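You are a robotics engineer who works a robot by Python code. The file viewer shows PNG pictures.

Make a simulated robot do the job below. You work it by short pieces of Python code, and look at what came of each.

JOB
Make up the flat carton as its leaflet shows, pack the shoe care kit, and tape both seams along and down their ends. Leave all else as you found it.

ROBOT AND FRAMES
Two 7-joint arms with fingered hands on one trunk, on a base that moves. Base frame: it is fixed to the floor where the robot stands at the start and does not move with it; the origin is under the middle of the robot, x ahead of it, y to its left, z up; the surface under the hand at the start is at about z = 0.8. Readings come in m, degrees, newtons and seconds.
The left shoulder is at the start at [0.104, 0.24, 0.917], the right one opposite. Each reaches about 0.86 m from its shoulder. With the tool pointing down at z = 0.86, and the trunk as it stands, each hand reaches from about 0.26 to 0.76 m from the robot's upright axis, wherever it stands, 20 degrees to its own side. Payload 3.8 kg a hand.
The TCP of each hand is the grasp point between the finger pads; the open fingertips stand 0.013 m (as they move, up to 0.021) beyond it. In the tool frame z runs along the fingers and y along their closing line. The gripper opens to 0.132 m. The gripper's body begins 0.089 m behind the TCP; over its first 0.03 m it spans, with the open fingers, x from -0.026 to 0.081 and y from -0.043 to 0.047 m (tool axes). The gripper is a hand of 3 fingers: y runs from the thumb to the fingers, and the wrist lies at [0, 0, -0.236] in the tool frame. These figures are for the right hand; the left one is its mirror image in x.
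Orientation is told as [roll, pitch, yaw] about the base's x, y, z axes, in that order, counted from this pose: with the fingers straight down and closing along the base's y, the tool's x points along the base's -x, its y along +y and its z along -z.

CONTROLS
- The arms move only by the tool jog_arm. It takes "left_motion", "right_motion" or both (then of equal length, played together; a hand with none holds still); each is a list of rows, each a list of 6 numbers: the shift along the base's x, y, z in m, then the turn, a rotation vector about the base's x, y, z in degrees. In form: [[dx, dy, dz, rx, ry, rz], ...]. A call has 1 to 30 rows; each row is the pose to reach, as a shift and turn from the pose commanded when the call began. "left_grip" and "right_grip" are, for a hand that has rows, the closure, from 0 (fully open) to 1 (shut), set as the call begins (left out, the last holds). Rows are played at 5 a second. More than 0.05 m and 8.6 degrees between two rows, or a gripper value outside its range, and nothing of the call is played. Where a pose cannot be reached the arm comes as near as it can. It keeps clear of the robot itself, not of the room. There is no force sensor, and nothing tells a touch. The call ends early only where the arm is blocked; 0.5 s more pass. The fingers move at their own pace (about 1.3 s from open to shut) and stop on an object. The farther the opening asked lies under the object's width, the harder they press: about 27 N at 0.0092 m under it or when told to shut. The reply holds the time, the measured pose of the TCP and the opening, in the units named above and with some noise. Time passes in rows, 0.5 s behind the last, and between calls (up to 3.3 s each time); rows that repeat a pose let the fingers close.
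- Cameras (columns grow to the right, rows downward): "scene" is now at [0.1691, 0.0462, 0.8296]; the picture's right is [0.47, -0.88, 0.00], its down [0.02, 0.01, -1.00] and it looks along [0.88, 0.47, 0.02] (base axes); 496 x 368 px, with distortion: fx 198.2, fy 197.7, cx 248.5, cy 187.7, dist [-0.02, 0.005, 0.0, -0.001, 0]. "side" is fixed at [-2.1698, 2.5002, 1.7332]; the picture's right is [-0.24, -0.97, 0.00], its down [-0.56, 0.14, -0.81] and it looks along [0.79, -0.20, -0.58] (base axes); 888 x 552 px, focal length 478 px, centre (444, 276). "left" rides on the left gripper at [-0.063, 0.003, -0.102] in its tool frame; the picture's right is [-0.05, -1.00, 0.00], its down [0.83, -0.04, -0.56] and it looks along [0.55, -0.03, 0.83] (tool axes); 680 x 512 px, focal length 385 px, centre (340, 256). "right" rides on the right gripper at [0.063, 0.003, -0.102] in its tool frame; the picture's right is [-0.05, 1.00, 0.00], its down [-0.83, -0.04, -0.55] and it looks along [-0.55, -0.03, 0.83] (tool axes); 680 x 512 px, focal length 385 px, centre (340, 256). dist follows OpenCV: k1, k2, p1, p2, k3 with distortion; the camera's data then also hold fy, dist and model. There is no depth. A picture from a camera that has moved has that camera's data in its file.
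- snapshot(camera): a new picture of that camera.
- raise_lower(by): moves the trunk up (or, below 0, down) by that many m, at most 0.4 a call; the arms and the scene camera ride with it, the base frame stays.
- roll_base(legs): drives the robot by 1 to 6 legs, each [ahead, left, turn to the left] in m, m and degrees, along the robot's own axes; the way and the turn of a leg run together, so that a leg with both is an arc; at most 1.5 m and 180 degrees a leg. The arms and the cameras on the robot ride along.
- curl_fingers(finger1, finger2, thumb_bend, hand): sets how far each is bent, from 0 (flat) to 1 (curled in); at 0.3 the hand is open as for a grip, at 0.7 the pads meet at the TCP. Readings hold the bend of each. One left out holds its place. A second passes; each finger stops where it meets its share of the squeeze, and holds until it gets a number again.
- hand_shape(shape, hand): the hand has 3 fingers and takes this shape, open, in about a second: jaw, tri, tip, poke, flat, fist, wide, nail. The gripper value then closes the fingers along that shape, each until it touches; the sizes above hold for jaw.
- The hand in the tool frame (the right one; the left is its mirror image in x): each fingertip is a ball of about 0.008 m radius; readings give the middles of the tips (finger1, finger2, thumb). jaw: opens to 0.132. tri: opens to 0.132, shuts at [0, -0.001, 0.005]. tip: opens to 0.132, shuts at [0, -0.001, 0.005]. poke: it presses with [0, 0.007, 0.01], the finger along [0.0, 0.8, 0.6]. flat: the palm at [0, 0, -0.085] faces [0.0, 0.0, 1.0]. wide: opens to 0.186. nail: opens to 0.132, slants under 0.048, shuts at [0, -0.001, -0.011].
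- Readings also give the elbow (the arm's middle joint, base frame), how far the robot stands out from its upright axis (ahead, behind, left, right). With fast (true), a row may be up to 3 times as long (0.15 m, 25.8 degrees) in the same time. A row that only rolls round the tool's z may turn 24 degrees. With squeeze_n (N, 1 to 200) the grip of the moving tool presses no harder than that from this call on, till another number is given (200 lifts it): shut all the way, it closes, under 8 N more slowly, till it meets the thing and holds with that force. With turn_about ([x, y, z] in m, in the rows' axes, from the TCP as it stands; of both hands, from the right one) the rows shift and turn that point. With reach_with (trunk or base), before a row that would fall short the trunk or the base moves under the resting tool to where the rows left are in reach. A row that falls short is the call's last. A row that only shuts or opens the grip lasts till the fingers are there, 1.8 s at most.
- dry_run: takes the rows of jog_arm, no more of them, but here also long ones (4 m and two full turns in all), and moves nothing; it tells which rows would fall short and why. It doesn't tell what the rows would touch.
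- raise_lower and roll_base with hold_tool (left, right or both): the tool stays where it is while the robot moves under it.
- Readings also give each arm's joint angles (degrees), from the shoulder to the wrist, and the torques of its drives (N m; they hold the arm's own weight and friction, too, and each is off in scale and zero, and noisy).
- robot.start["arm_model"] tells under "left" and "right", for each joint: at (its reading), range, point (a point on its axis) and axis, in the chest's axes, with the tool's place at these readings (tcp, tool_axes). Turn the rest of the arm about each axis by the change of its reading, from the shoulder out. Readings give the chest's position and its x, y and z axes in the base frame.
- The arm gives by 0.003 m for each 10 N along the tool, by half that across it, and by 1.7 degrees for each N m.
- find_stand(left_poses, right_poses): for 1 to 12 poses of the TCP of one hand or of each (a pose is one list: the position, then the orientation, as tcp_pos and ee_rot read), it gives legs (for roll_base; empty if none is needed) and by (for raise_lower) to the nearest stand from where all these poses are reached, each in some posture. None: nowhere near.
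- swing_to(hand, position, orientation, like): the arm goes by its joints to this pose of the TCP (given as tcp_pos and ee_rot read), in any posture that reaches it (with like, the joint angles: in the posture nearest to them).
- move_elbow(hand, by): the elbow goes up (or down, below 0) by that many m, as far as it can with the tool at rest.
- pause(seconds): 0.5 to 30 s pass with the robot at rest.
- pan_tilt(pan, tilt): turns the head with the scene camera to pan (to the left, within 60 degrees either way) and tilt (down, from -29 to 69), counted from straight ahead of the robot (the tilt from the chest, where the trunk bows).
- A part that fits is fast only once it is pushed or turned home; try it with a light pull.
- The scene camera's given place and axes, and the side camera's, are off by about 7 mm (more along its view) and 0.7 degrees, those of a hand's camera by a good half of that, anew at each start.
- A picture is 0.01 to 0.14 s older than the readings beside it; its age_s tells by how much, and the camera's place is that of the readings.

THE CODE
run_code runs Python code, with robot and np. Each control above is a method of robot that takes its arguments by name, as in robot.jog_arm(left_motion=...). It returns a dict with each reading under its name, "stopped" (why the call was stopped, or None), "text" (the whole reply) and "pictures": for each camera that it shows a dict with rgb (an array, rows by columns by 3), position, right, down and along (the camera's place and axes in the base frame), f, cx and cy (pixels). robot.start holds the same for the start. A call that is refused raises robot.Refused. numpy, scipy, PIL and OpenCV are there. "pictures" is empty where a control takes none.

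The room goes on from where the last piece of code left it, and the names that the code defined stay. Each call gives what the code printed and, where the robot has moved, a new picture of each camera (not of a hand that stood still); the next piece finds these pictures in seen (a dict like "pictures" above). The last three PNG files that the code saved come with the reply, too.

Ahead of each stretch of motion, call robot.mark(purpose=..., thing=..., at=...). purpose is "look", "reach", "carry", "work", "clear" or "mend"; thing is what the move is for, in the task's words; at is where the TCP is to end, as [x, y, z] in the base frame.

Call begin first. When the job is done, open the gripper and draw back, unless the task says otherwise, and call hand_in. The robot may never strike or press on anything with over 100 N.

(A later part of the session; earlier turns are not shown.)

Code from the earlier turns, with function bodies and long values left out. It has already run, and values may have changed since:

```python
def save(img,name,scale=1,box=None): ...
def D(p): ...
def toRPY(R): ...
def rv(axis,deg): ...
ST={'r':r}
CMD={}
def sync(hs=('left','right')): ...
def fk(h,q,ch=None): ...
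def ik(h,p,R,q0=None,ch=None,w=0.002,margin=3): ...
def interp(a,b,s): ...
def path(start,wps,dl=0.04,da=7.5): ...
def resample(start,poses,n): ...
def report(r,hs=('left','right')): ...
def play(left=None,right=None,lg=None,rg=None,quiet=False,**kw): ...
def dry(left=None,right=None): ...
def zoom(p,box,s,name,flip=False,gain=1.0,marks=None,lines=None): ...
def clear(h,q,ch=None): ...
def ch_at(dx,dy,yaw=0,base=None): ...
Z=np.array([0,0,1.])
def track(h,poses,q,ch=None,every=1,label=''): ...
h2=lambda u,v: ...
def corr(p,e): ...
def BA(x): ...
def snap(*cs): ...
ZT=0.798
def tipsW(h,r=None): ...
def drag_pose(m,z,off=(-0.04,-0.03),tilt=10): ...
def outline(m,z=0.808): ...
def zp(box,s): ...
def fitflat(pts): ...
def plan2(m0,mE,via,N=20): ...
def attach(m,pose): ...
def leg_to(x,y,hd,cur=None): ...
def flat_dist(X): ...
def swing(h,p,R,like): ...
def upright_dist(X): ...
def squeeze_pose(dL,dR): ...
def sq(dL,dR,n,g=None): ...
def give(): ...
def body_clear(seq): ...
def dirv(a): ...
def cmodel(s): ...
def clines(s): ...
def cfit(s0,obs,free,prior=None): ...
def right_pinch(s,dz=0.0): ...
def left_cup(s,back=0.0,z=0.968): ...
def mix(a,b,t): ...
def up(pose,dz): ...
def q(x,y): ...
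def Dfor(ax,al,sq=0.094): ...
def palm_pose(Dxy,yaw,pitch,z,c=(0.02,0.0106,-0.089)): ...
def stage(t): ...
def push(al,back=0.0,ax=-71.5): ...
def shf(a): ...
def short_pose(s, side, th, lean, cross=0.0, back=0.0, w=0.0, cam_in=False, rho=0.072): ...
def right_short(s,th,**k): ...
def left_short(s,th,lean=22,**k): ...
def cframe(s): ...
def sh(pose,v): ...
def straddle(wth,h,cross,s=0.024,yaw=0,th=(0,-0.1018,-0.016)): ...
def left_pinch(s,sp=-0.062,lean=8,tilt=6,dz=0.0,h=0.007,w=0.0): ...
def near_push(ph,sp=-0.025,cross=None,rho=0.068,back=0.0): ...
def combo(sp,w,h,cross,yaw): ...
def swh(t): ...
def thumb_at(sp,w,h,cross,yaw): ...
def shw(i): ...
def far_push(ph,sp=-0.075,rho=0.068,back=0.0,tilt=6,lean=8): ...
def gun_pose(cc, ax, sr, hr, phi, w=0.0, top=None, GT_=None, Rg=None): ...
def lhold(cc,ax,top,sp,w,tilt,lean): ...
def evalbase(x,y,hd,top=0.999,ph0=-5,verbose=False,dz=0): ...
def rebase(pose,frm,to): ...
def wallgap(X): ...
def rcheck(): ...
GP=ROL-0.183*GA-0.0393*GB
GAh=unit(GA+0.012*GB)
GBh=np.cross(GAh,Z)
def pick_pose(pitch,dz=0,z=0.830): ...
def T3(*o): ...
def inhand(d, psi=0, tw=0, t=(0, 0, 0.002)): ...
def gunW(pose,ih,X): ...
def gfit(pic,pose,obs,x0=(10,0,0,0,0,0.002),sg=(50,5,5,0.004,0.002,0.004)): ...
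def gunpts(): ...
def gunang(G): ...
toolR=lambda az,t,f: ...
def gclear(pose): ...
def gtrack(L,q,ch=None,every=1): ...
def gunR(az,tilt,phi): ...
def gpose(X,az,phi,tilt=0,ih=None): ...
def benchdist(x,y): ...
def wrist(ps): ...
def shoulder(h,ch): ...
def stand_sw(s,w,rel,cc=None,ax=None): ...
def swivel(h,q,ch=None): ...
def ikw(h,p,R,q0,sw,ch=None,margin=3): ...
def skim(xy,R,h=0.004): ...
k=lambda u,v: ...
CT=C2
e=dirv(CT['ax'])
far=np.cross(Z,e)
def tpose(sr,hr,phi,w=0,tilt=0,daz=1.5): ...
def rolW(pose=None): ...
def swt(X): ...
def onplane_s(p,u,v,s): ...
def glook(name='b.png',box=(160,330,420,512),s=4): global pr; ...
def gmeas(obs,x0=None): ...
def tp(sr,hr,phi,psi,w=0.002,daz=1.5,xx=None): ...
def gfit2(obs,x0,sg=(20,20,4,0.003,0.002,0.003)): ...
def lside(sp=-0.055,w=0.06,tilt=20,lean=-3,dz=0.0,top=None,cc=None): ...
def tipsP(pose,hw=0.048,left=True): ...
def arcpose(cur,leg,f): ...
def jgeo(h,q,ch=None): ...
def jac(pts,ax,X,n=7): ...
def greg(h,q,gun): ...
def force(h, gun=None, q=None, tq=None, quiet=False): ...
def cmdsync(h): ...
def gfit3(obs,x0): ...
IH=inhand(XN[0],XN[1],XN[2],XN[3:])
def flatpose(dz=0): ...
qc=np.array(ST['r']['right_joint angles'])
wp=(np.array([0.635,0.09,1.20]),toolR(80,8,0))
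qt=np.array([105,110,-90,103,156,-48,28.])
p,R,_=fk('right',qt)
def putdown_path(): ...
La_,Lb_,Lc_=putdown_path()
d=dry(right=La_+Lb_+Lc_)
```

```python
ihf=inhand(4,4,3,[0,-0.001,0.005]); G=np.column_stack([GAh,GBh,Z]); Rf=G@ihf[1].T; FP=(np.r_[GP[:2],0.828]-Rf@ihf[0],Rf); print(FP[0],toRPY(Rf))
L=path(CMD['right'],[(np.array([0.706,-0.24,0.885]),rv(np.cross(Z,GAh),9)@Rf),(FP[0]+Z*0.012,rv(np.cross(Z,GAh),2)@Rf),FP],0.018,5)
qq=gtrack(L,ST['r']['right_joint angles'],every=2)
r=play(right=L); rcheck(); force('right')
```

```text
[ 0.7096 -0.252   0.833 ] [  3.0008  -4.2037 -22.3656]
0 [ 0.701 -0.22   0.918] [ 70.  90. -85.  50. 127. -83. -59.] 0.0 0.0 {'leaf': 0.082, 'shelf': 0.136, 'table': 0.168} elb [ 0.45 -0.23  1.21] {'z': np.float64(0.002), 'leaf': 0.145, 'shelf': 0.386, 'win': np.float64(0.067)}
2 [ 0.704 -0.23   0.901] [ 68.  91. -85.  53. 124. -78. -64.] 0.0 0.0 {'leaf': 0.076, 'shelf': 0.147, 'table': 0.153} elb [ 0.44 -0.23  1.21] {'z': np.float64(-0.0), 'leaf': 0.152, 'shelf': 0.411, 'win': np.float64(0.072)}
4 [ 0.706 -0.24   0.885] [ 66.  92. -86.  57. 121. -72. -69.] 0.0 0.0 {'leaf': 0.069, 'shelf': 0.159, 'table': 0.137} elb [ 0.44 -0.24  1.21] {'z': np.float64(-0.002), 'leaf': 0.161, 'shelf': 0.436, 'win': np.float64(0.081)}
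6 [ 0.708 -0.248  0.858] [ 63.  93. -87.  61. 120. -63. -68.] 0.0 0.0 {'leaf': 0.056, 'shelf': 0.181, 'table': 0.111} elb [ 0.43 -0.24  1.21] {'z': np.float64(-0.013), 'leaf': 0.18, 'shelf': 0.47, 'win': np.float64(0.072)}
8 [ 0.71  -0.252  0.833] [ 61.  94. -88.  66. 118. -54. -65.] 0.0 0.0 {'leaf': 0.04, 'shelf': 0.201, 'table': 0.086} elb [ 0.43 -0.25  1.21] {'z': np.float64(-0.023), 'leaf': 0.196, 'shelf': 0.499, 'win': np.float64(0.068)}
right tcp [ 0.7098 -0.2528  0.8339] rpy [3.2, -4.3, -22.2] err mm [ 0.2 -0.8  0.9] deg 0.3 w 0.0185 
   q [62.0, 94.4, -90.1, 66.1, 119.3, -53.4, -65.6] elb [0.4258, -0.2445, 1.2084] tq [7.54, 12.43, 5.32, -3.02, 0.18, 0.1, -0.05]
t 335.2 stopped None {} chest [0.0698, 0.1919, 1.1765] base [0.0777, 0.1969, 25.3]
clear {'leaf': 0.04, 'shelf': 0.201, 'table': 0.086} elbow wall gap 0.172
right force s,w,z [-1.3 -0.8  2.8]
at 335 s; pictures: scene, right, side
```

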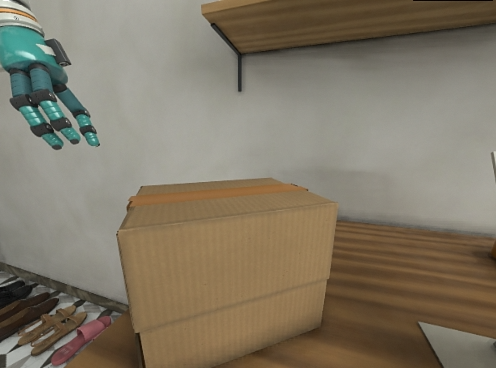

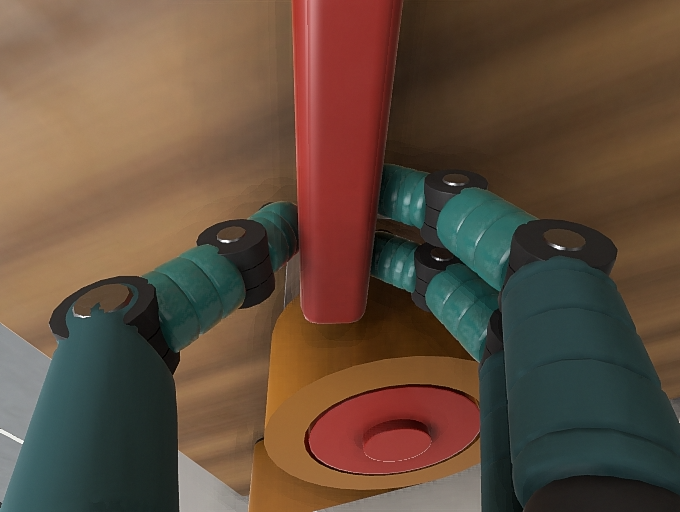

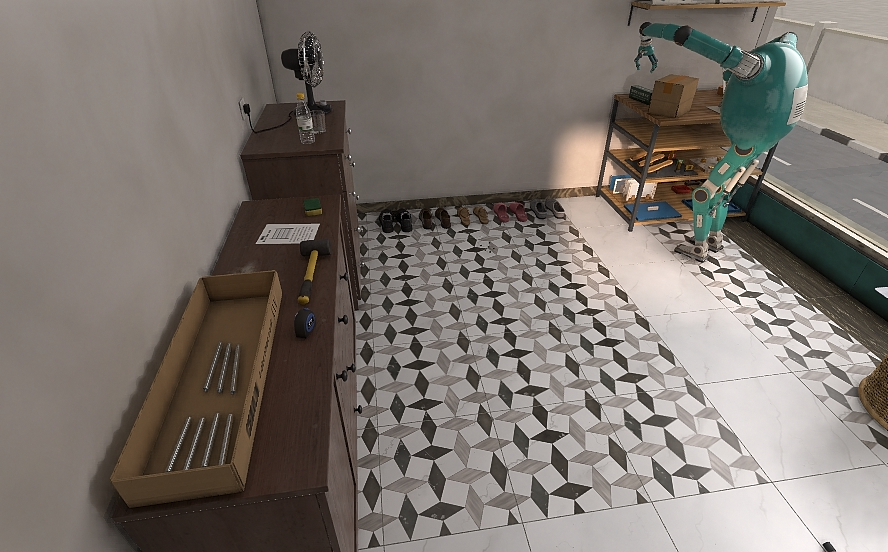

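```python
c=np.array([0.5356,0.358,0.94])+far*0.0055+e*0.001; AXN=-57.3; e=dirv(AXN); far=np.cross(Z,e); CT['ax']=AXN
def clamp(h,X,rho,gap,ee=None):
    # hand square on a long wall; rho 0: camera down, 90: toward the robot, 180: up
    ee=e if ee is None else ee; ff=np.cross(Z,ee)
    cam=-Z*np.cos(np.radians(rho))-ee*np.sin(np.radians(rho)); sg=1 if h=='right' else -1
    z_=ff*sg; x_=cam*sg; return np.array(X,float)-z_*(0.0865+0.013+gap),np.column_stack([x_,np.cross(z_,x_),z_])
X0c=np.r_[c[:2],0.92]; X1c=np.r_[c[:2],1.01]; X2c=np.r_[c[:2],0.878]-e*0.025-far*0.012
for st in [stand_sw(-0.52,0,0,ax=AXN),stand_sw(-0.50,0.05,-10,ax=AXN),stand_sw(-0.48,0.10,-12,ax=AXN)]:
    ch=ch_at(*st); print(st,round(benchdist(*st[:2]),3),'left shoulder',np.round(shoulder('left',ch),2))
    for h in ('right','left'):
        for q0 in ([45,25,-20,70,110,-70,-140],[45,25,-20,70,-70,70,30]):
            q_=np.array(q0,float); out=[]
            for X,rho in [(X0c,0),(X1c,0),(X1c,45),(X1c,90),(X1c,135),(X1c,180),(X2c,180)]:
                q_,e1,e2=ik(h,*clamp(h,X,rho,0),q_,ch); out.append((np.round(q_),round(e1+e2)))
            print('  ',h,out[0],out[1][1],out[3],out[5][1],out[6],np.round(fk(h,q_,ch)[2][3],2))
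```

```text
(0.26, 0.798, -57.3) 0.293 left shoulder [0.48 0.9  1.18]
   right (array([  41.,   10.,   20.,   66.,   90.,  -99., -169.]), 11) 0 (array([ 45.,  13.,  19.,  73.,  95., -99., -70.]), 0) 0 (array([ 38.,  14.,  15.,  58.,  96., -99.,  -1.]), 0) [0.12 0.47 0.91]
   right (array([ 42.,  26.,  -9.,  59., -61.,  84.,  -0.]), 0) 0 (array([ 45.,  40., -22.,  73., -44.,  72.,  97.]), 0) 0 (array([ 49.,  45., -55.,  59., -15.,  71., 155.]), 0) [0.04 0.38 1.01]
   left (array([  41.,   10.,   20.,   66.,   90.,  -99., -169.]), 11) 0 (array([ 45.,  12.,  19.,  73.,  95., -99., -70.]), 0) 0 (array([ 37.,  11.,  13.,  60.,  95., -96.,  -1.]), 0) [0.61 0.79 0.91]
   left (array([ 42.,  26.,  -9.,  60., -61.,  84.,  -0.]), 0) 0 (array([ 45.,  40., -22.,  74., -44.,  72.,  97.]), 0) 0 (array([ 49.,  43., -56.,  61., -16.,  68., 156.]), 0) [0.73 0.82 1.  ]
(0.313, 0.808, -67.3) 0.287 left shoulder [0.55 0.88 1.18]
   right (array([  46.,   10.,   16.,   60.,   90., -102., -169.]), 19) 0 (array([  52.,   12.,   15.,   62.,   97., -104.,  -75.]), 0) 0 (array([  47.,   14.,    9.,   43.,   97., -104.,   -8.]), 0) [0.14 0.47 0.95]
   right (array([ 51.,  22., -13.,  45., -61.,  93.,  -6.]), 0) 0 (array([ 53.,  33., -24.,  62., -46.,  82.,  95.]), 0) 0 (array([ 57.,  36., -61.,  44., -16.,  83., 155.]), 0) [0.09 0.41 1.01]
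   left (array([  27.,   17.,   12.,   81.,  103.,  -86., -169.]), 0) 0 (array([ 29.,  28.,   5.,  92., 111., -76., -66.]), 0) 0 (array([ 23.,  31., -11.,  80., 122., -69.,  -1.]), 0) [0.72 0.84 0.91]
   left (array([ 26.,  29.,  -3.,  81., -62.,  74.,   7.]), 0) 0 (array([ 31.,  47., -16.,  93., -44.,  58., 101.]), 0) 0 (array([ 34.,  52., -46.,  81., -17.,  53., 155.]), 0) [0.81 0.83 0.99]
(0.366, 0.818, -69.3) 0.29 left shoulder [0.6  0.88 1.18]
   right (array([  46.,   12.,   19.,   59.,   90., -107., -169.]), 21) 0 (array([  52.,   14.,   18.,   60.,   97., -109.,  -75.]), 0) 0 (array([  48.,   17.,   11.,   39.,   96., -109.,  -10.]), 0) [0.17 0.48 0.96]
   right (array([ 52.,  25., -12.,  42., -60.,  99.,  -7.]), 0) 0 (array([ 53.,  36., -24.,  60., -43.,  88.,  94.]), 0) 0 (array([ 57.,  37., -60.,  40., -18.,  91., 154.]), 0) [0.12 0.43 1.02]
   left (array([  23.,   24.,   -2.,   89.,  110.,  -70., -169.]), 0) 0 (array([ 27.,  41., -13., 100., 123., -54., -70.]), 0) 0 (array([ 26.,  44., -34.,  88., 145., -48., -13.]), 0) [0.83 0.85 0.95]
   left (array([ 23.,  26.,  -5.,  89., -66.,  67.,  10.]), 0) 0 (array([ 29.,  45., -18., 100., -50.,  50., 106.]), 0) 0 (array([ 33.,  50., -47.,  88., -18.,  44., 155.]), 0) [0.85 0.83 0.98]
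at 335 s; pictures: none, as the robot has not moved
```

```python
FS=(0.305,0.805,-65); cur=ST['r']['robot x, y, heading']
cR=rebase(clamp('right',np.r_[c[:2],1.17]-e*0.05,95,0.07),FS,cur); print(np.round(cR[0],3),toRPY(cR[1]))
p_,R_=CMD['right']
Wp=[(p_+Z*0.10,R_),(np.array([0.68,-0.19,1.04]),rv(dirv(-26),12)@R_),(np.array([0.64,-0.05,1.15]),interp((p_,R_),cR,0.45)[1]),cR]
L=path(CMD['right'],Wp,0.045,7.5)
qq=track('right',L,ST['r']['right_joint angles'],every=2)
d=dry(right=L); print(d[:20],len(L))
```

```text
[0.572 0.266 1.17 ] [90.  5. 33.]
 0 [ 65.  97. -89.  68. 117. -58. -64.] 0.0 0.0 {'leaf': 0.06, 'shelf': 0.177, 'table': 0.119} elb [ 0.42 -0.25  1.23]
 2 [ 71. 102. -86.  70. 114. -67. -62.] 0.0 0.0 {'leaf': 0.099, 'shelf': 0.124, 'table': 0.186} elb [ 0.4  -0.26  1.25]
 4 [ 76. 111. -82.  82. 118. -69. -58.] 0.0 0.0 {'leaf': 0.087, 'shelf': 0.07, 'table': 0.255} elb [ 0.36 -0.28  1.28]
 6 [ 80. 114. -78.  84. 126. -76. -60.] 0.0 0.0 {'leaf': 0.105, 'shelf': 0.037, 'table': 0.309} elb [ 0.35 -0.28  1.29]
 8 [ 84. 111. -75.  80. 137. -85. -64.] 0.0 0.0 {'leaf': 0.136, 'shelf': 0.01, 'table': 0.346} elb [ 0.36 -0.27  1.29]
 10 [ 86. 106. -73.  76. 147. -93. -66.] 0.0 0.0 {'leaf': 0.163, 'shelf': -0.012, 'table': 0.368} elb [ 0.38 -0.26  1.28]
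 12 [ 84. 103. -73.  82. 160. -86. -69.] 0.0 0.0 {'leaf': 0.147, 'shelf': 0.01, 'table': 0.365} elb [ 0.4  -0.25  1.28]
 14 [ 57.  92. -39.  86. 161. -81. -66.] 0.0 0.0 {'leaf': 0.113, 'shelf': 0.045, 'table': 0.339} elb [ 0.43 -0.24  1.22]
 16 [ 55.  79. -33.  87. 161. -76. -67.] 0.0 0.0 {'leaf': 0.052, 'shelf': 0.085, 'table': 0.309} elb [ 0.47 -0.2   1.16]
 18 [ 58.  64. -33.  84. 161. -72. -72.] 0.0 0.0 {'leaf': -0.004, 'shelf': 0.128, 'table': 0.258} elb [ 0.49 -0.14  1.11]
every row is in reac 19
at 335 s; pictures: scene, side
```

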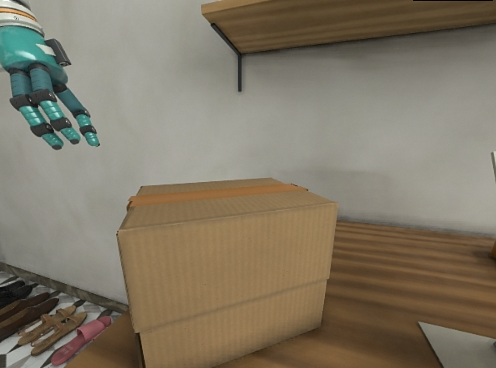

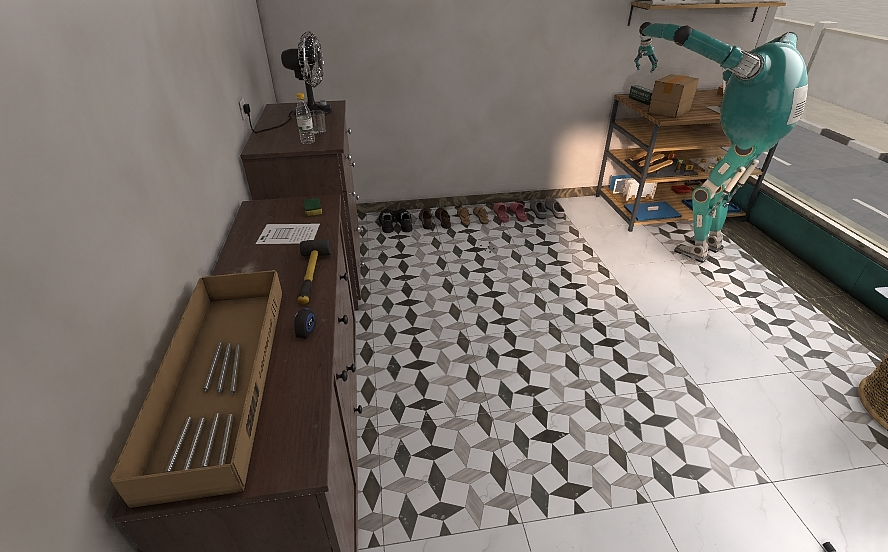

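```python
Wp=[(p_+Z*0.10,R_),(np.array([0.675,-0.205,1.02]),pick_pose(15)[1]),(np.array([0.625,-0.12,1.115]),pick_pose(22)[1]),(np.array([0.56,0.0,1.145]),rv(Z,12)@pick_pose(18)[1])]
L=path(CMD['right'],Wp,0.045,7.5)
qq=track('right',L,ST['r']['right_joint angles'],every=2)
d=dry(right=L); print(d[:20],len(L))
if d.startswith('every'):
    robot.mark(purpose='clear',thing='tape gun',at=[float(v) for v in L[-1][0]])
    r=play(right=[CMD['right']]*2+L[:3],rg=0.70,quiet=True); GQ=snap('right')['right']; save(GQ,'a.png',1.3)
    r=play(right=L[3:]); rcheck(); HASGUN=False
```

```text
0 [ 65.  97. -89.  68. 117. -58. -64.] 0.0 0.0 {'leaf': 0.06, 'shelf': 0.177, 'table': 0.119} elb [ 0.42 -0.25  1.23]
 2 [ 71. 102. -86.  70. 114. -67. -62.] 0.0 0.0 {'leaf': 0.099, 'shelf': 0.124, 'table': 0.186} elb [ 0.4  -0.26  1.25]
 4 [ 76. 112. -81.  91. 101. -68. -43.] 0.0 0.0 {'leaf': 0.075, 'shelf': 0.089, 'table': 0.242} elb [ 0.36 -0.28  1.28]
 6 [ 79. 117. -75. 104.  94. -75. -30.] 0.0 0.0 {'leaf': 0.066, 'shelf': 0.083, 'table': 0.293} elb [ 0.33 -0.28  1.3 ]
 8 [ 84. 118. -68. 114.  93. -83. -20.] 0.0 0.0 {'leaf': 0.085, 'shelf': 0.105, 'table': 0.338} elb [ 0.33 -0.29  1.3 ]
 10 [ 88. 115. -62. 120.  95. -91. -14.] 0.0 0.0 {'leaf': 0.11, 'shelf': 0.131, 'table': 0.369} elb [ 0.34 -0.28  1.3 ]
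 12 [ 92. 109. -58. 125. 100. -97.  -8.] 0.0 0.0 {'leaf': 0.12, 'shelf': 0.157, 'table': 0.375} elb [ 0.37 -0.27  1.3 ]
 13 [  95.  105.  -56.  127.  103. -100.   -5.] 0.0 0.0 {'leaf': 0.127, 'shelf': 0.171, 'table': 0.376} elb [ 0.39 -0.25  1.3 ]
every row is in reac 14
right tcp [0.5613 0.0003 1.1433] rpy [0.3, -18.1, -14.1] err mm [ 1.3  0.3 -1.7] deg 0.3 w 0.0554 
   q [98.7, 105.6, -60.6, 126.8, 102.2, -99.2, -5.4] elb [0.3861, -0.2528, 1.2989] tq [6.06, 1.54, 5.54, -2.99, -0.31, 0.0, -0.03]
t 341.2 stopped None {} chest [0.0703, 0.1916, 1.1779] base [0.0777, 0.1969, 25.3]
clear {'leaf': 0.127, 'shelf': 0.17, 'table': 0.379} elbow wall gap 0.161
at 341 s; pictures: scene, right, side, a.png
```

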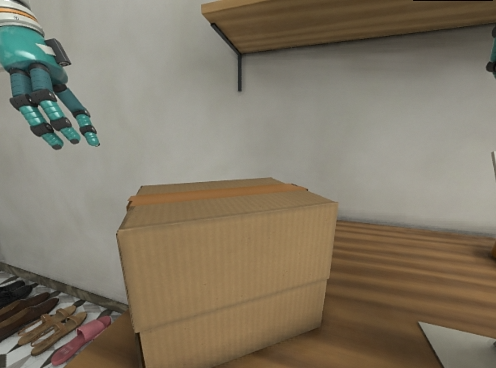

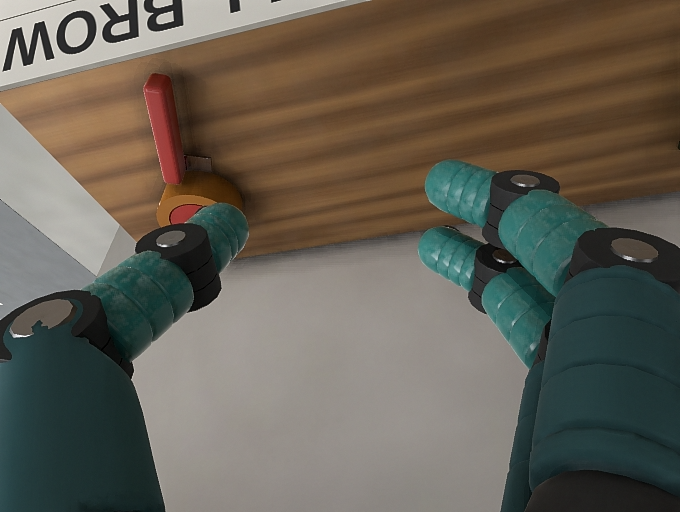

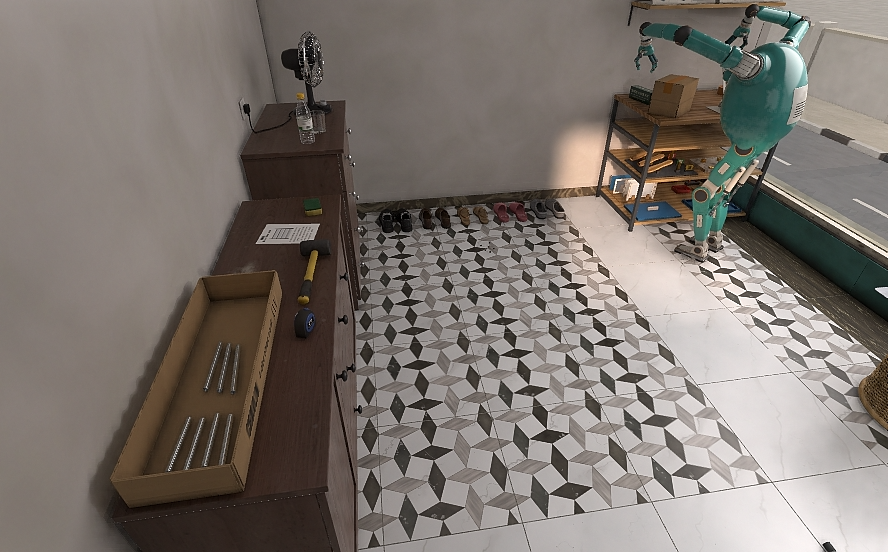

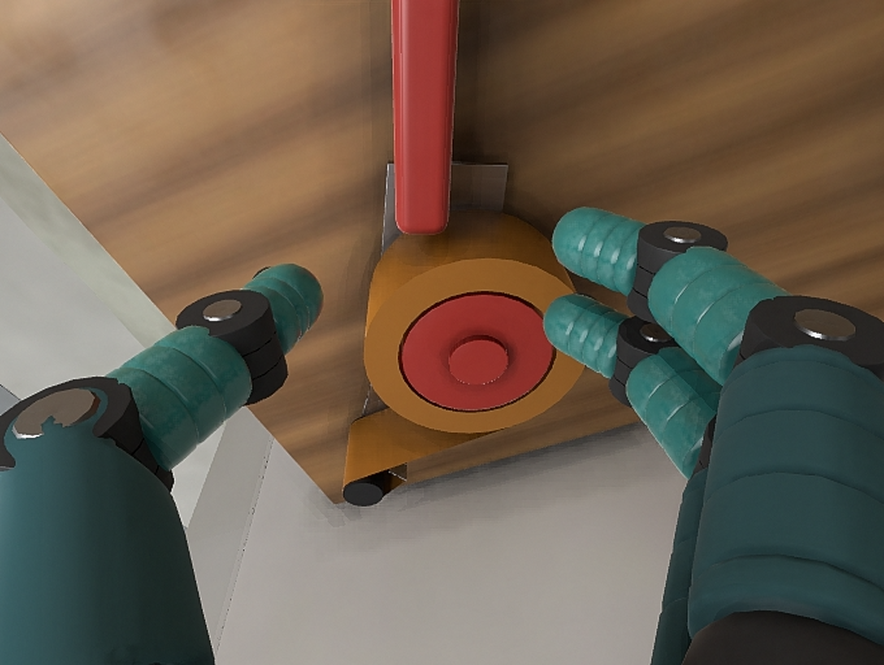

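```python
cL=rebase(clamp('left',np.r_[c[:2],1.07]-e*0.05,0,0.07),FS,cur)
L=path(CMD['left'],[cL],0.04,8); ql=track('left',L,ST['r']['left_joint angles'],every=3)
d=dry(left=L); print(d[:20],len(L))
if d.startswith('every'):
    robot.mark(purpose='reach',thing='carton',at=[float(v) for v in clamp('left',X0c,0,0)[0]])
    r=play(left=L,lg=0.70); leg=leg_to(*FS)
    for f in (0.25,0.5,0.75,1):
        ch=ch_at(*arcpose(cur,leg,f)); print(clear('left',r['left_joint angles'],ch),clear('right',r['right_joint angles'],ch),round(benchdist(*arcpose(cur,leg,f)[:2]),2))
```

```text
0 [ 112.   61. -100.   69.  -40.   72.   27.] 0.0 0.0 {'leaf': 0.539, 'shelf': 0.312, 'table': 1.0} elb [0.17 0.68 1.3 ]
 3 [ 99.  78. -92.  88. -25.  58.  15.] 0.0 0.0 {'leaf': 0.549, 'shelf': 0.382, 'table': 1.0} elb [0.08 0.73 1.27]
 6 [ 78.  87. -82. 100.   1.  52. -12.] 0.0 0.0 {'leaf': 0.551, 'shelf': 0.448, 'table': 1.0} elb [0.02 0.75 1.23]
 8 [ 64.  89. -77. 105.  19.  55. -32.] 0.0 0.0 {'leaf': 0.544, 'shelf': 0.488, 'table': 1.0} elb [-0.01  0.75  1.2 ]
every row is in reac 9
left tcp [0.3866 0.5494 1.0715] rpy [-144.8, 89.7, -21.7] err mm [-0.6 -0.6  1.5] deg 0.3 w 0.0549 
   q [62.9, 88.8, -75.1, 105.2, 18.6, 55.0, -32.0] elb [-0.0116, 0.7476, 1.1965] tq [13.63, 5.75, 9.08, 0.82, 0.38, 0.36, 0.13]
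t 343.5 stopped None {} chest [0.0704, 0.1918, 1.1776] base [0.0777, 0.1969, 25.3]
{'leaf': 0.571, 'shelf': 0.422, 'table': 1.0} {'leaf': 0.184, 'shelf': 0.314, 'table': 0.397} 0.32
{'leaf': 0.567, 'shelf': 0.35, 'table': 1.0} {'leaf': 0.288, 'shelf': 0.447, 'table': 1.0} 0.31
{'leaf': 0.536, 'shelf': 0.281, 'table': 1.0} {'leaf': 0.392, 'shelf': 0.545, 'table': 1.0} 0.28
{'leaf': 0.483, 'shelf': 0.233, 'table': 1.0} {'leaf': 0.488, 'shelf': 0.583, 'table': 1.0} 0.29
at 343 s; pictures: scene, left, side
```

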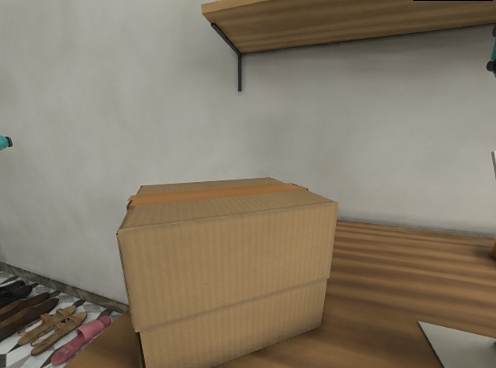

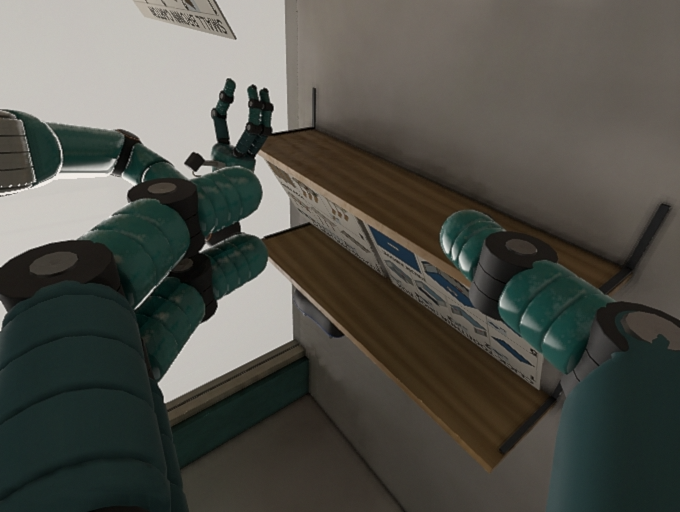

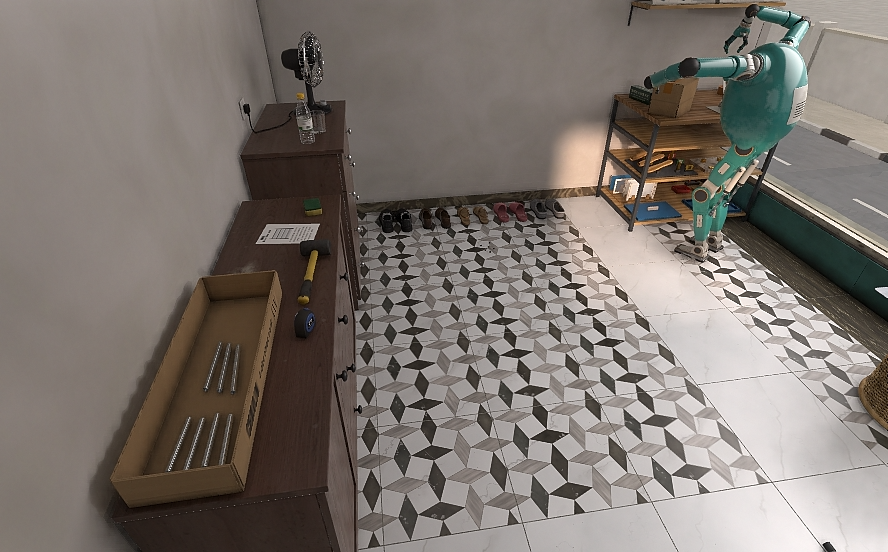

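```python
r=robot.roll_base(legs=[leg]); ST['r']=r; sync(); report(r)
ST['r']=robot.pan_tilt(pan=8,tilt=24)
```

```text
left tcp [0.6577 0.4874 1.0714] rpy [-114.9, 89.9, -83.0] err mm [0. 0. 0.] deg 0.0 w 0.0549 
   q [63.0, 88.8, -75.2, 105.0, 18.4, 55.2, -31.8] elb [0.862, 0.8798, 1.2001] tq [12.76, 5.74, 9.1, 0.78, 0.45, 0.36, 0.06]
right tcp [0.1036 0.3203 1.1437] rpy [0.2, -18.1, -105.0] err mm [0. 0. 0.] deg 0.0 w 0.0554 
   q [98.8, 105.6, -60.5, 126.8, 102.3, -99.2, -5.4] elb [-0.1465, 0.5045, 1.3002] tq [6.4, 1.86, 5.29, -2.9, -0.3, 0.12, -0.01]
t 350.3 stopped None {'cut short': 'leg 1'} chest [0.3055, 0.809, 1.1766] base [0.3077, 0.7985, -65.8]
at 352 s; pictures: scene, right, left, side
```

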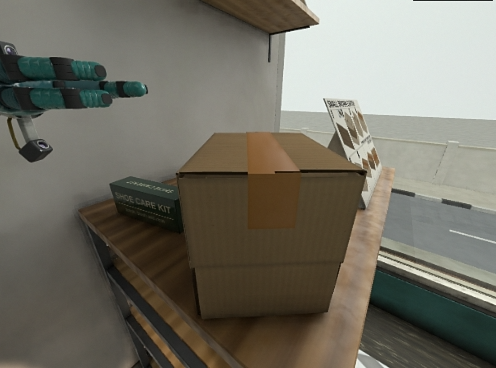

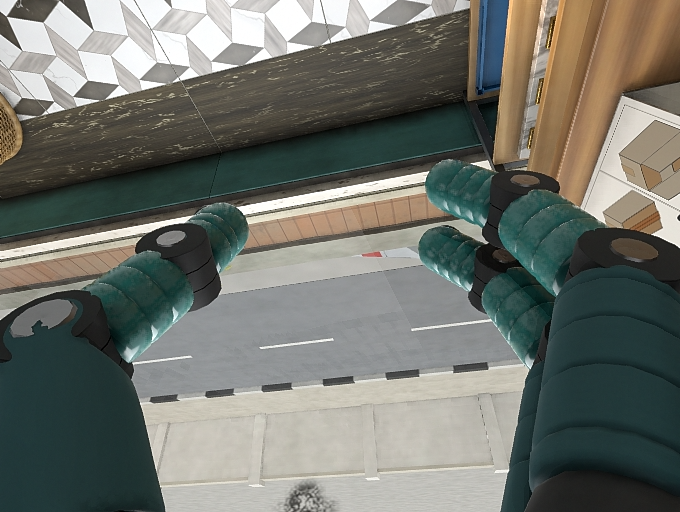

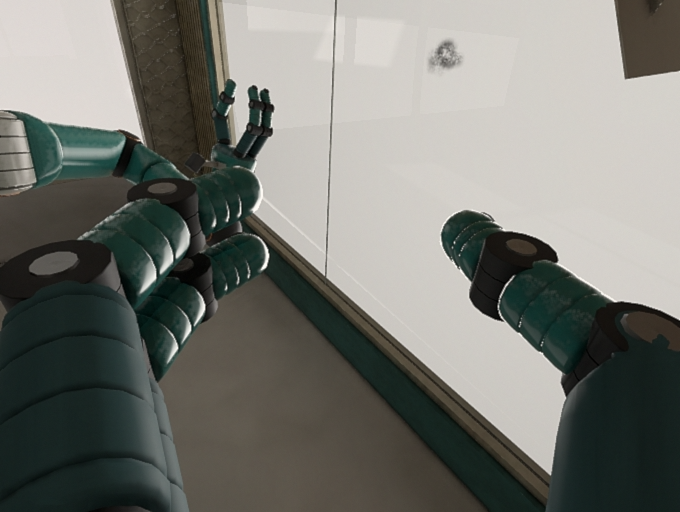

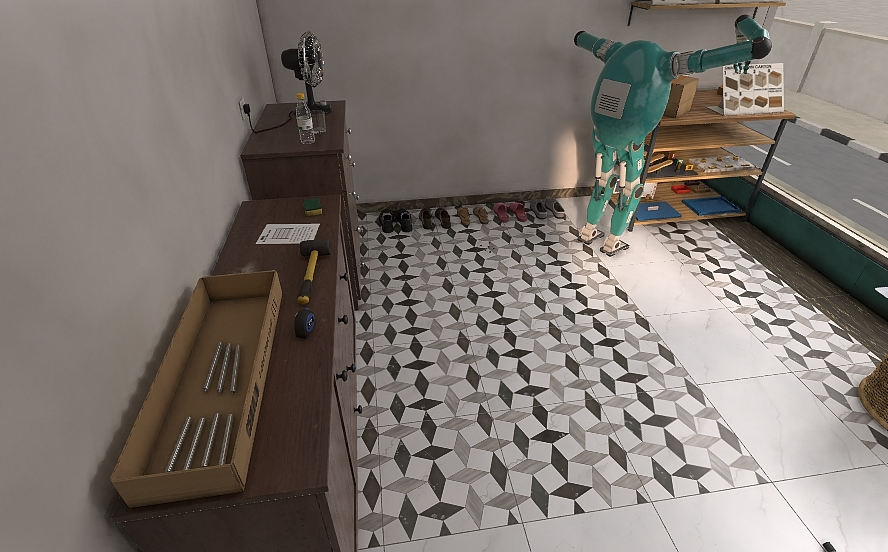

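```python
S_=snap('scene')['scene']
def box_lines(cc,ee,hl,hw,z0,z1):
    ff=np.cross(Z,ee); C_=[np.r_[cc[:2],0]+ee*a*hl+ff*b*hw for a,b in((-1,-1),(1,-1),(1,1),(-1,1))]
    return [[p+Z*z for p in C_+C_[:1]] for z in (z0,z1)]+[[p+Z*z0,p+Z*z1] for p in C_]
KC=np.array([0.814,0.3935,0]); KA=dirv(7.7)
zoom(S_,(90,110,390,340),3.5,'s.png',gain=1.4,lines=box_lines(c,e,0.122,0.0865,0.8825,0.9995)+box_lines(KC,KA,0.101,0.0275,0.798,0.876))
RH0=25
preR=clamp('right',X0c,RH0,0.035); preL=clamp('left',X0c,0,0.025)
Lr=path(CMD['right'],[clamp('right',X0c+Z*0.08-e*0.04,55,0.10),preR],0.04,8); Ll=path(CMD['left'],[clamp('left',X0c+Z*0.05-e*0.02,0,0.04),preL],0.02,8)
qr=track('right',Lr,ST['r']['right_joint angles'],every=3)[-1]; ql=track('left',Ll,ST['r']['left_joint angles'],every=4)[-1]
def flip_rows(pre=0.006):
    out=[]
    def zneed(a):
        a=np.radians(a); pts=[(0.123,0.08),(-0.123,0.08),(0.123,-0.122),(-0.123,-0.122)]
        return ZT-min(s_*np.sin(a)+h_*np.cos(a) for s_,h_ in pts)
    seq=[(0,0.935),(0,0.955)]+[(a,None) for a in np.linspace(0,180,25)[1:]]
    for a,z in seq:
        if z is None: z=max(zneed(a)+0.018,0.955 if a<90 else 0, 0.985 if 30<a<125 else 0)
        f=a/180; X=np.r_[(X0c+(X2c-X0c)*f)[:2],z]; out.append((X,a))
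    out+=[(X2c+Z*0.008,180),(X2c,180)]
    return [clamp('left',X,a,-pre) for X,a in out],[clamp('right',X,a+RH0,-pre) for X,a in out],out
FL,FR,o=flip_rows(); print([round(X[2],3) for X,a in o])
track('right',FR,qr,every=6); track('left',FL,ql,every=6); print(dry(left=Ll,right=Lr)[:100])
```

```text
0 [ 97. 109. -62. 127. 104. -90. -11.] 0.0 0.0 {'leaf': 0.476, 'shelf': 0.597, 'table': 1.0} elb [-0.15  0.52  1.3 ]
 3 [ 93. 114. -69. 127. 113. -63. -33.] 0.0 0.0 {'leaf': 0.444, 'shelf': 0.593, 'table': 1.0} elb [-0.17  0.54  1.3 ]
 6 [ 87. 112. -80. 121. 136. -44. -70.] 0.0 0.0 {'leaf': 0.397, 'shelf': 0.585, 'table': 1.0} elb [-0.16  0.53  1.29]
 9 [  54.   97.  -54.  108.  161.  -46. -108.] 0.0 0.0 {'leaf': 0.335, 'shelf': 0.572, 'table': 1.0} elb [-0.14  0.47  1.23]
 12 [  47.   72.  -43.   87.  161.  -65. -124.] 0.0 0.0 {'leaf': 0.26, 'shelf': 0.555, 'table': 1.0} elb [-0.09  0.42  1.11]
 15 [  52.   51.  -44.   63.  158.  -83. -142.] 0.0 0.0 {'leaf': 0.186, 'shelf': 0.538, 'table': 1.0} elb [0.   0.4  1.04]
 18 [  54.   37.  -41.   48.  149.  -86. -169.] 0.0 0.0 {'leaf': 0.135, 'shelf': 0.536, 'table': 0.036} elb [0.08 0.4  1.01]
 0 [ 62.  86. -76. 103.  18.  55. -33.] 0.0 0.0 {'leaf': 0.467, 'shelf': 0.25, 'table': 0.207} elb [0.86 0.87 1.19]
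 4 [ 59.  77. -77.  95.  17.  55. -38.] 0.0 0.0 {'leaf': 0.45, 'shelf': 0.314, 'table': 0.097} elb [0.86 0.84 1.14]
 8 [ 57.  65. -79.  81.  15.  58. -41.] 0.0 0.0 {'leaf': 0.435, 'shelf': 0.345, 'table': 0.03} elb [0.84 0.8  1.09]
[np.float64(0.935), np.float64(0.955), np.float64(0.955), np.float64(0.966), np.float64(0.976), np.float64(0.983), np.float64(0.988), np.float64(0.989), np.float64(0.988), np.float64(0.985), np.float64(0.985), np.float64(0.985), np.float64(0.985), np.float64(0.985), np.float64(0.985), np.float64(0.985), np.float64(0.985), np.float64(0.985), np.float64(0.962), np.float64(0.96), np.float64(0.954), np.float64(0.947), np.float64(0.937), np.float64(0.925), np.float64(0.911), np.float64(0.896), np.float64(0.886), np.float64(0.878)]
 0 [  53.   37.  -41.   57.  148.  -78. -165.] 0.0 0.0 {'leaf': 0.139, 'shelf': 0.503, 'table': 0.051} elb [0.08 0.41 1.  ]
 6 [  56.   45.  -47.   67.  157.  -72. -125.] 0.0 0.0 {'leaf': 0.162, 'shelf': 0.469, 'table': 0.132} elb [0.05 0.39 1.04]
 12 [ 57.  47. -52.  69. 161. -71. -83.] 0.0 0.0 {'leaf': 0.167, 'shelf': 0.475, 'table': 0.138} elb [0.04 0.39 1.05]
 18 [ 56.  47. -53.  67. 161. -72. -40.] 0.0 0.0 {'leaf': 0.165, 'shelf': 0.496, 'table': 0.115} elb [0.04 0.39 1.04]
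 24 [ 54.  43. -55.  60. 161. -75.  -2.] 0.0 0.0 {'leaf': 0.154, 'shelf': 0.511, 'table': 0.064} elb [0.05 0.4  1.02]
 27 [ 53.  39. -56.  52. 161. -79.   2.] 0.0 0.0 {'leaf': 0.144, 'shelf': 0.534, 'table': 0.031} elb [0.07 0.41 1.  ]
 0 [ 59.  64. -79.  84.  16.  53. -40.] 0.0 0.0 {'leaf': 0.406, 'shelf': 0.331, 'table': 0.045} elb [0.84 0.79 1.09]
 6 [ 69.  70. -87.  93.  24.  50.  -5.] 0.0 0.0 {'leaf': 0.396, 'shelf': 0.288, 'table': 0.111} elb [0.85 0.79 1.15]
 12 [ 75.  70. -97.  94.  32.  52.  33.] 0.0 0.0 {'leaf': 0.398, 'shelf': 0.279, 'table': 0.138} elb [0.85 0.78 1.16]
 18 [  79.   67. -107.   93.   39.   55.   71.] 0.0 0.0 {'leaf': 0.403, 'shelf': 0.277, 'table': 0.115} elb [0.85 0.76 1.17]
 24 [  79.   60. -116.   87.   46.   61.  108.] 0.0 0.0 {'leaf': 0.413, 'shelf': 0.271, 'table': 0.064} elb [0.83 0.73 1.15]
 27 [  76.   56. -117.   81.   47.   63.  113.] 0.0 0.0 {'leaf': 0.42, 'shelf': 0.277, 'table': 0.031} elb [0.82 0.72 1.12]
every row is in reach
left fingertips at the last pose, as now bent (base frame): [[0.622, 0.455, 0.
at 352 s; pictures: scene, side, s.png
```

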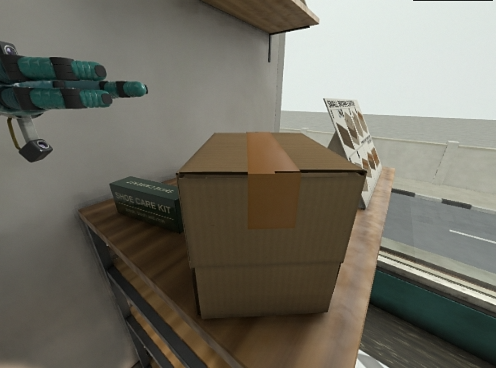

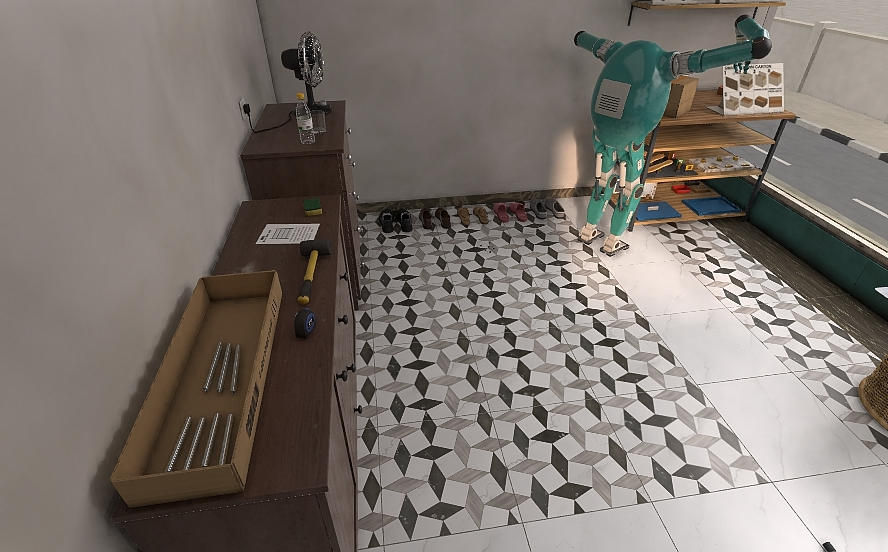

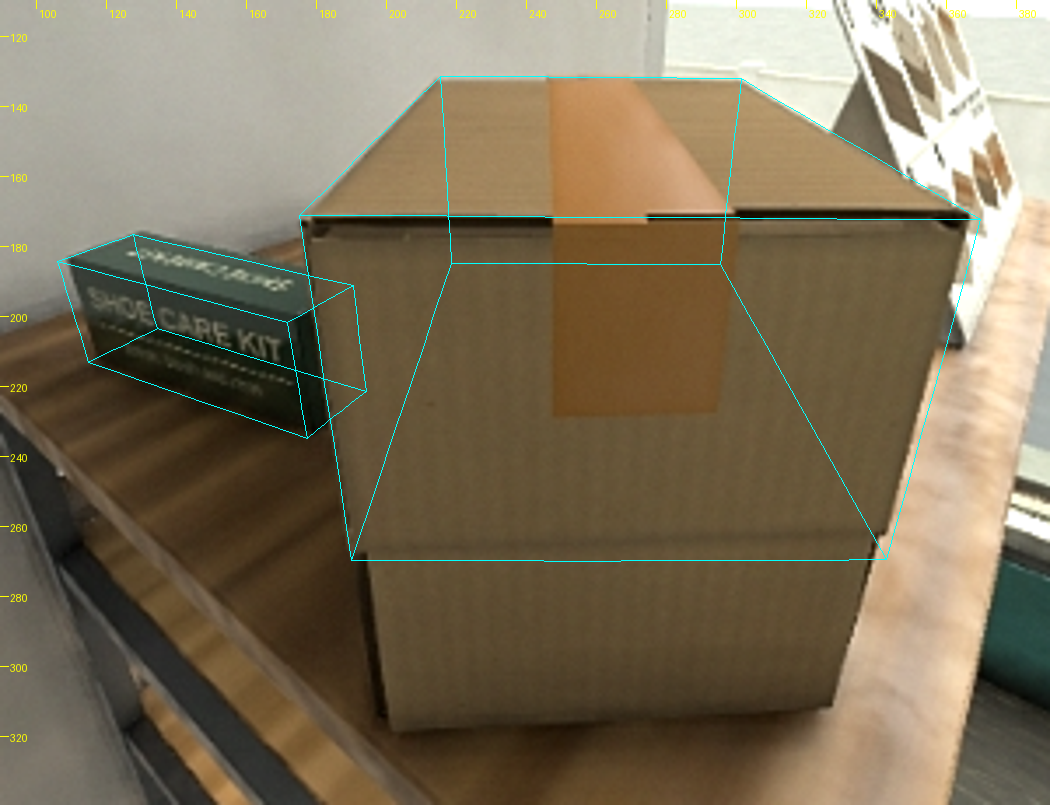

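```python
RH0=40; X0c=np.r_[c[:2],0.925]; X2c=np.r_[c[:2],0.873]-e*0.025-far*0.012
preR=clamp('right',X0c,RH0,0.015); preL=clamp('left',X0c,0,0.015)
Lr=path(CMD['right'],[clamp('right',X0c+Z*0.08-e*0.04,65,0.10),preR],0.04,8); Ll=path(CMD['left'],[clamp('left',X0c+Z*0.05-e*0.02,0,0.04),preL],0.02,8)
Ll=resample(CMD['left'],Ll,len(Lr))
d=dry(left=Ll,right=Lr); print(d[:20],len(Lr))
if d.startswith('every'):
    robot.mark(purpose='reach',thing='carton',at=[float(v) for v in clamp('left',X0c,0,0)[0]])
    r=play(left=Ll,right=Lr); F0={h:force(h) for h in('left','right')}
    if not ST['bad']:
        r=play(left=[clamp('left',X0c,0,g) for g in(0.006,0,-0.004,-0.006)],right=[clamp('right',X0c,RH0,g) for g in(0.006,0,-0.004,-0.006)])
        for h in('left','right'): print(force(h)-F0[h],[swt(t) for t in tipsW(h)])
```

```text
every row is in reac 19
left tcp [0.6375 0.4213 0.9262] rpy [-145.2, 89.8, -112.4] err mm [ 0.3 -0.6  1.2] deg 0.2 w 0.0549 
   q [56.9, 64.3, -78.1, 81.8, 14.9, 56.7, -40.8] elb [0.8427, 0.7971, 1.0915] tq [16.95, 5.34, 8.45, 1.57, 0.35, 0.56, 0.12]
right tcp [0.4461 0.2993 0.9256] rpy [90.1, -49.7, -57.2] err mm [1.7 1.1 0.6] deg 0.4 w 0.0555 
   q [50.6, 32.3, -29.1, 51.6, 136.8, -85.6, -147.6] elb [0.0875, 0.4164, 0.9907] tq [14.12, 5.86, 4.01, 3.51, 0.85, -0.1, 0.02]
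t 356.4 stopped None {} chest [0.3038, 0.8098, 1.1769] base [0.3078, 0.7985, -65.8]
left force s,w,z [-0.9  6.6  2.2]
right force s,w,z [-0.   0.5  3.3]
left tcp [0.6287 0.4148 0.9243] rpy [-89.2, 89.9, -56.0] err mm [ 9.2  4.2 -0.7] deg 0.5 w 0.056 
   q [57.1, 63.3, -77.7, 82.3, 14.7, 54.9, -40.6] elb [0.8403, 0.7939, 1.0866] tq [20.04, -1.29, 8.59, 7.22, 0.04, -0.01, 0.12]
right tcp [0.4541 0.3052 0.9261] rpy [90.3, -50.1, -57.5] err mm [-8.  -4.3  1.1] deg 0.2 w 0.0564 
   q [50.4, 31.2, -28.8, 52.5, 136.0, -84.4, -147.5] elb [0.0925, 0.4164, 0.985] tq [16.12, -4.35, 0.35, 7.58, 0.46, 0.28, 0.02]
t 357.7 stopped None {} chest [0.3038, 0.8101, 1.1769] base [0.3079, 0.7985, -65.8]
left force s,w,z [-1.5 24.9  4.5]
[-0.6 18.3  2.3] [array([-0.0345,  0.0978, -0.087 ]), array([-0.0351,  0.0986, -0.0634]), array([ 0.0386,  0.0998, -0.0752])]
right force s,w,z [ -1.3 -19.6   5. ]
[ -1.3 -20.1   1.7] [array([-0.0363, -0.0977, -0.0587]), array([-0.0196, -0.0978, -0.0417]), array([ 0.0276, -0.0992, -0.096 ])]
at 358 s; pictures: scene, right, left, side
```

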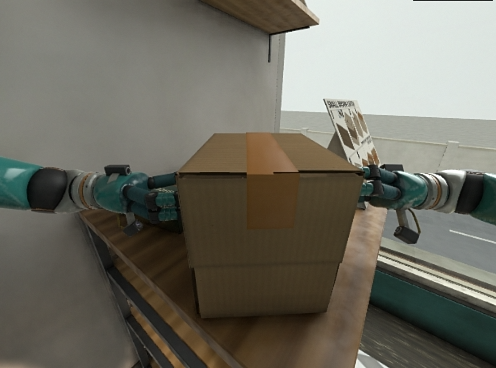

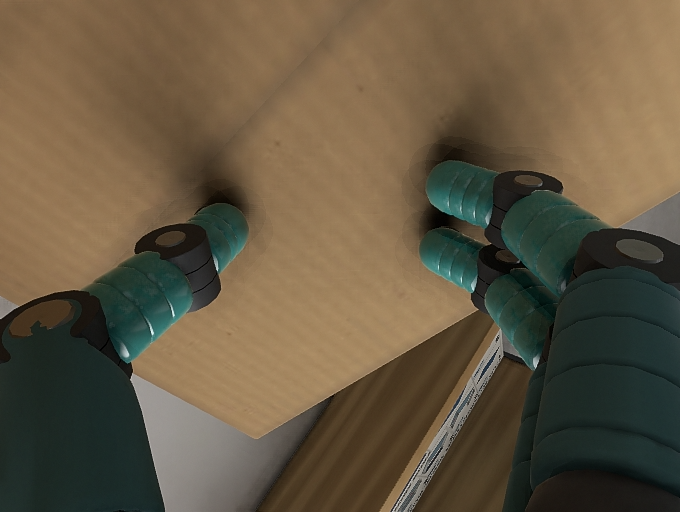

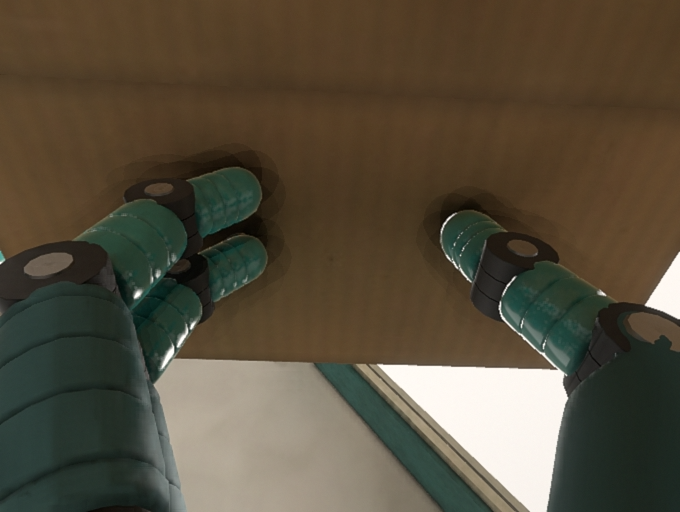

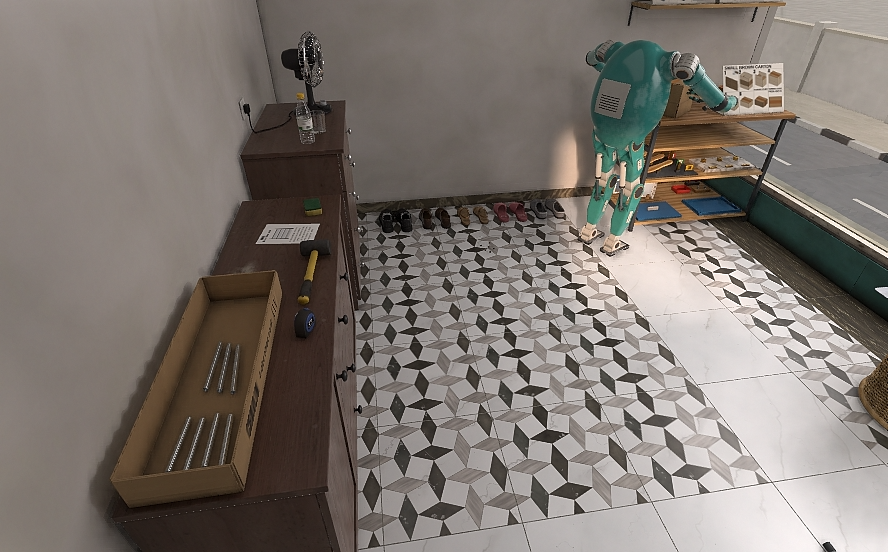

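```python
def flip_rows(pre=0.0045):
    def zneed(a):
        a=np.radians(a); return ZT-min(s_*np.sin(a)+h_*np.cos(a) for s_,h_ in [(0.126,0.075),(-0.126,0.075),(0.126,-0.127),(-0.126,-0.127)])
    out=[(X0c+Z*0.012,0),(X0c+Z*0.032,2)]
    for a in np.linspace(2,178,24)[1:]:
        z=max(zneed(a)+0.02,np.interp(a,[0,45,120,178],[0.957,0.997,0.99,0.895])); out.append((np.r_[(X0c+(X2c-X0c)*a/180)[:2],z],a))
    out+=[(X2c+Z*0.012,180),(X2c+Z*0.004,180),(X2c,180)]
    return [clamp('left',X,a,-pre) for X,a in out],[clamp('right',X,a+RH0,-pre) for X,a in out],out
FL,FR,o=flip_rows(); print(len(FL),[round(float(X[2]),3) for X,a in o])
d=dry(left=FL,right=FR); print(d[:200])
if d.startswith('every'):
    robot.mark(purpose='work',thing='carton (turn it upright)',at=[float(v) for v in FL[-1][0]])
    r=play(left=FL,right=FR); force('left'); force('right')
```

```text
28 [0.937, 0.957, 0.966, 0.977, 0.986, 0.993, 0.996, 0.997, 0.996, 0.995, 0.995, 0.994, 0.993, 0.992, 0.992, 0.991, 0.99, 0.983, 0.97, 0.958, 0.949, 0.939, 0.927, 0.913, 0.897, 0.885, 0.877, 0.873]
every row is in reach
left fingertips at the last pose, as now bent (base frame): [[0.612, 0.393, 0.885], [0.612, 0.393, 0.861], [0.574, 0.455, 0.873]]
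right fingertips at the last pose, as now bent (
left tcp [0.6041 0.4295 0.873 ] rpy [52.7, -89.7, 160.4] err mm [7.  3.6 0. ] deg 0.5 w 0.0552 
   q [75.2, 56.4, -117.1, 80.1, 46.2, 64.7, 113.3] elb [0.8217, 0.7225, 1.1198] tq [20.28, -2.06, 10.29, 4.96, 0.22, -0.22, 0.16]
right tcp [0.4321 0.3191 0.8734] rpy [-89.6, 50.2, 122.4] err mm [-5.2 -4.2  0.4] deg 0.7 w 0.0554 
   q [47.6, 33.3, -36.6, 50.2, 142.2, -83.7, 23.7] elb [0.0741, 0.4254, 0.9757] tq [13.88, -3.8, 0.3, 7.28, 0.17, -0.53, 0.0]
t 363.8 stopped None {} chest [0.304, 0.8099, 1.1766] base [0.3078, 0.7985, -65.8]
left force s,w,z [-2.4 25.5  5.7]
right force s,w,z [  1.9 -17.8   5.7]
at 364 s; pictures: scene, right, left, side
```

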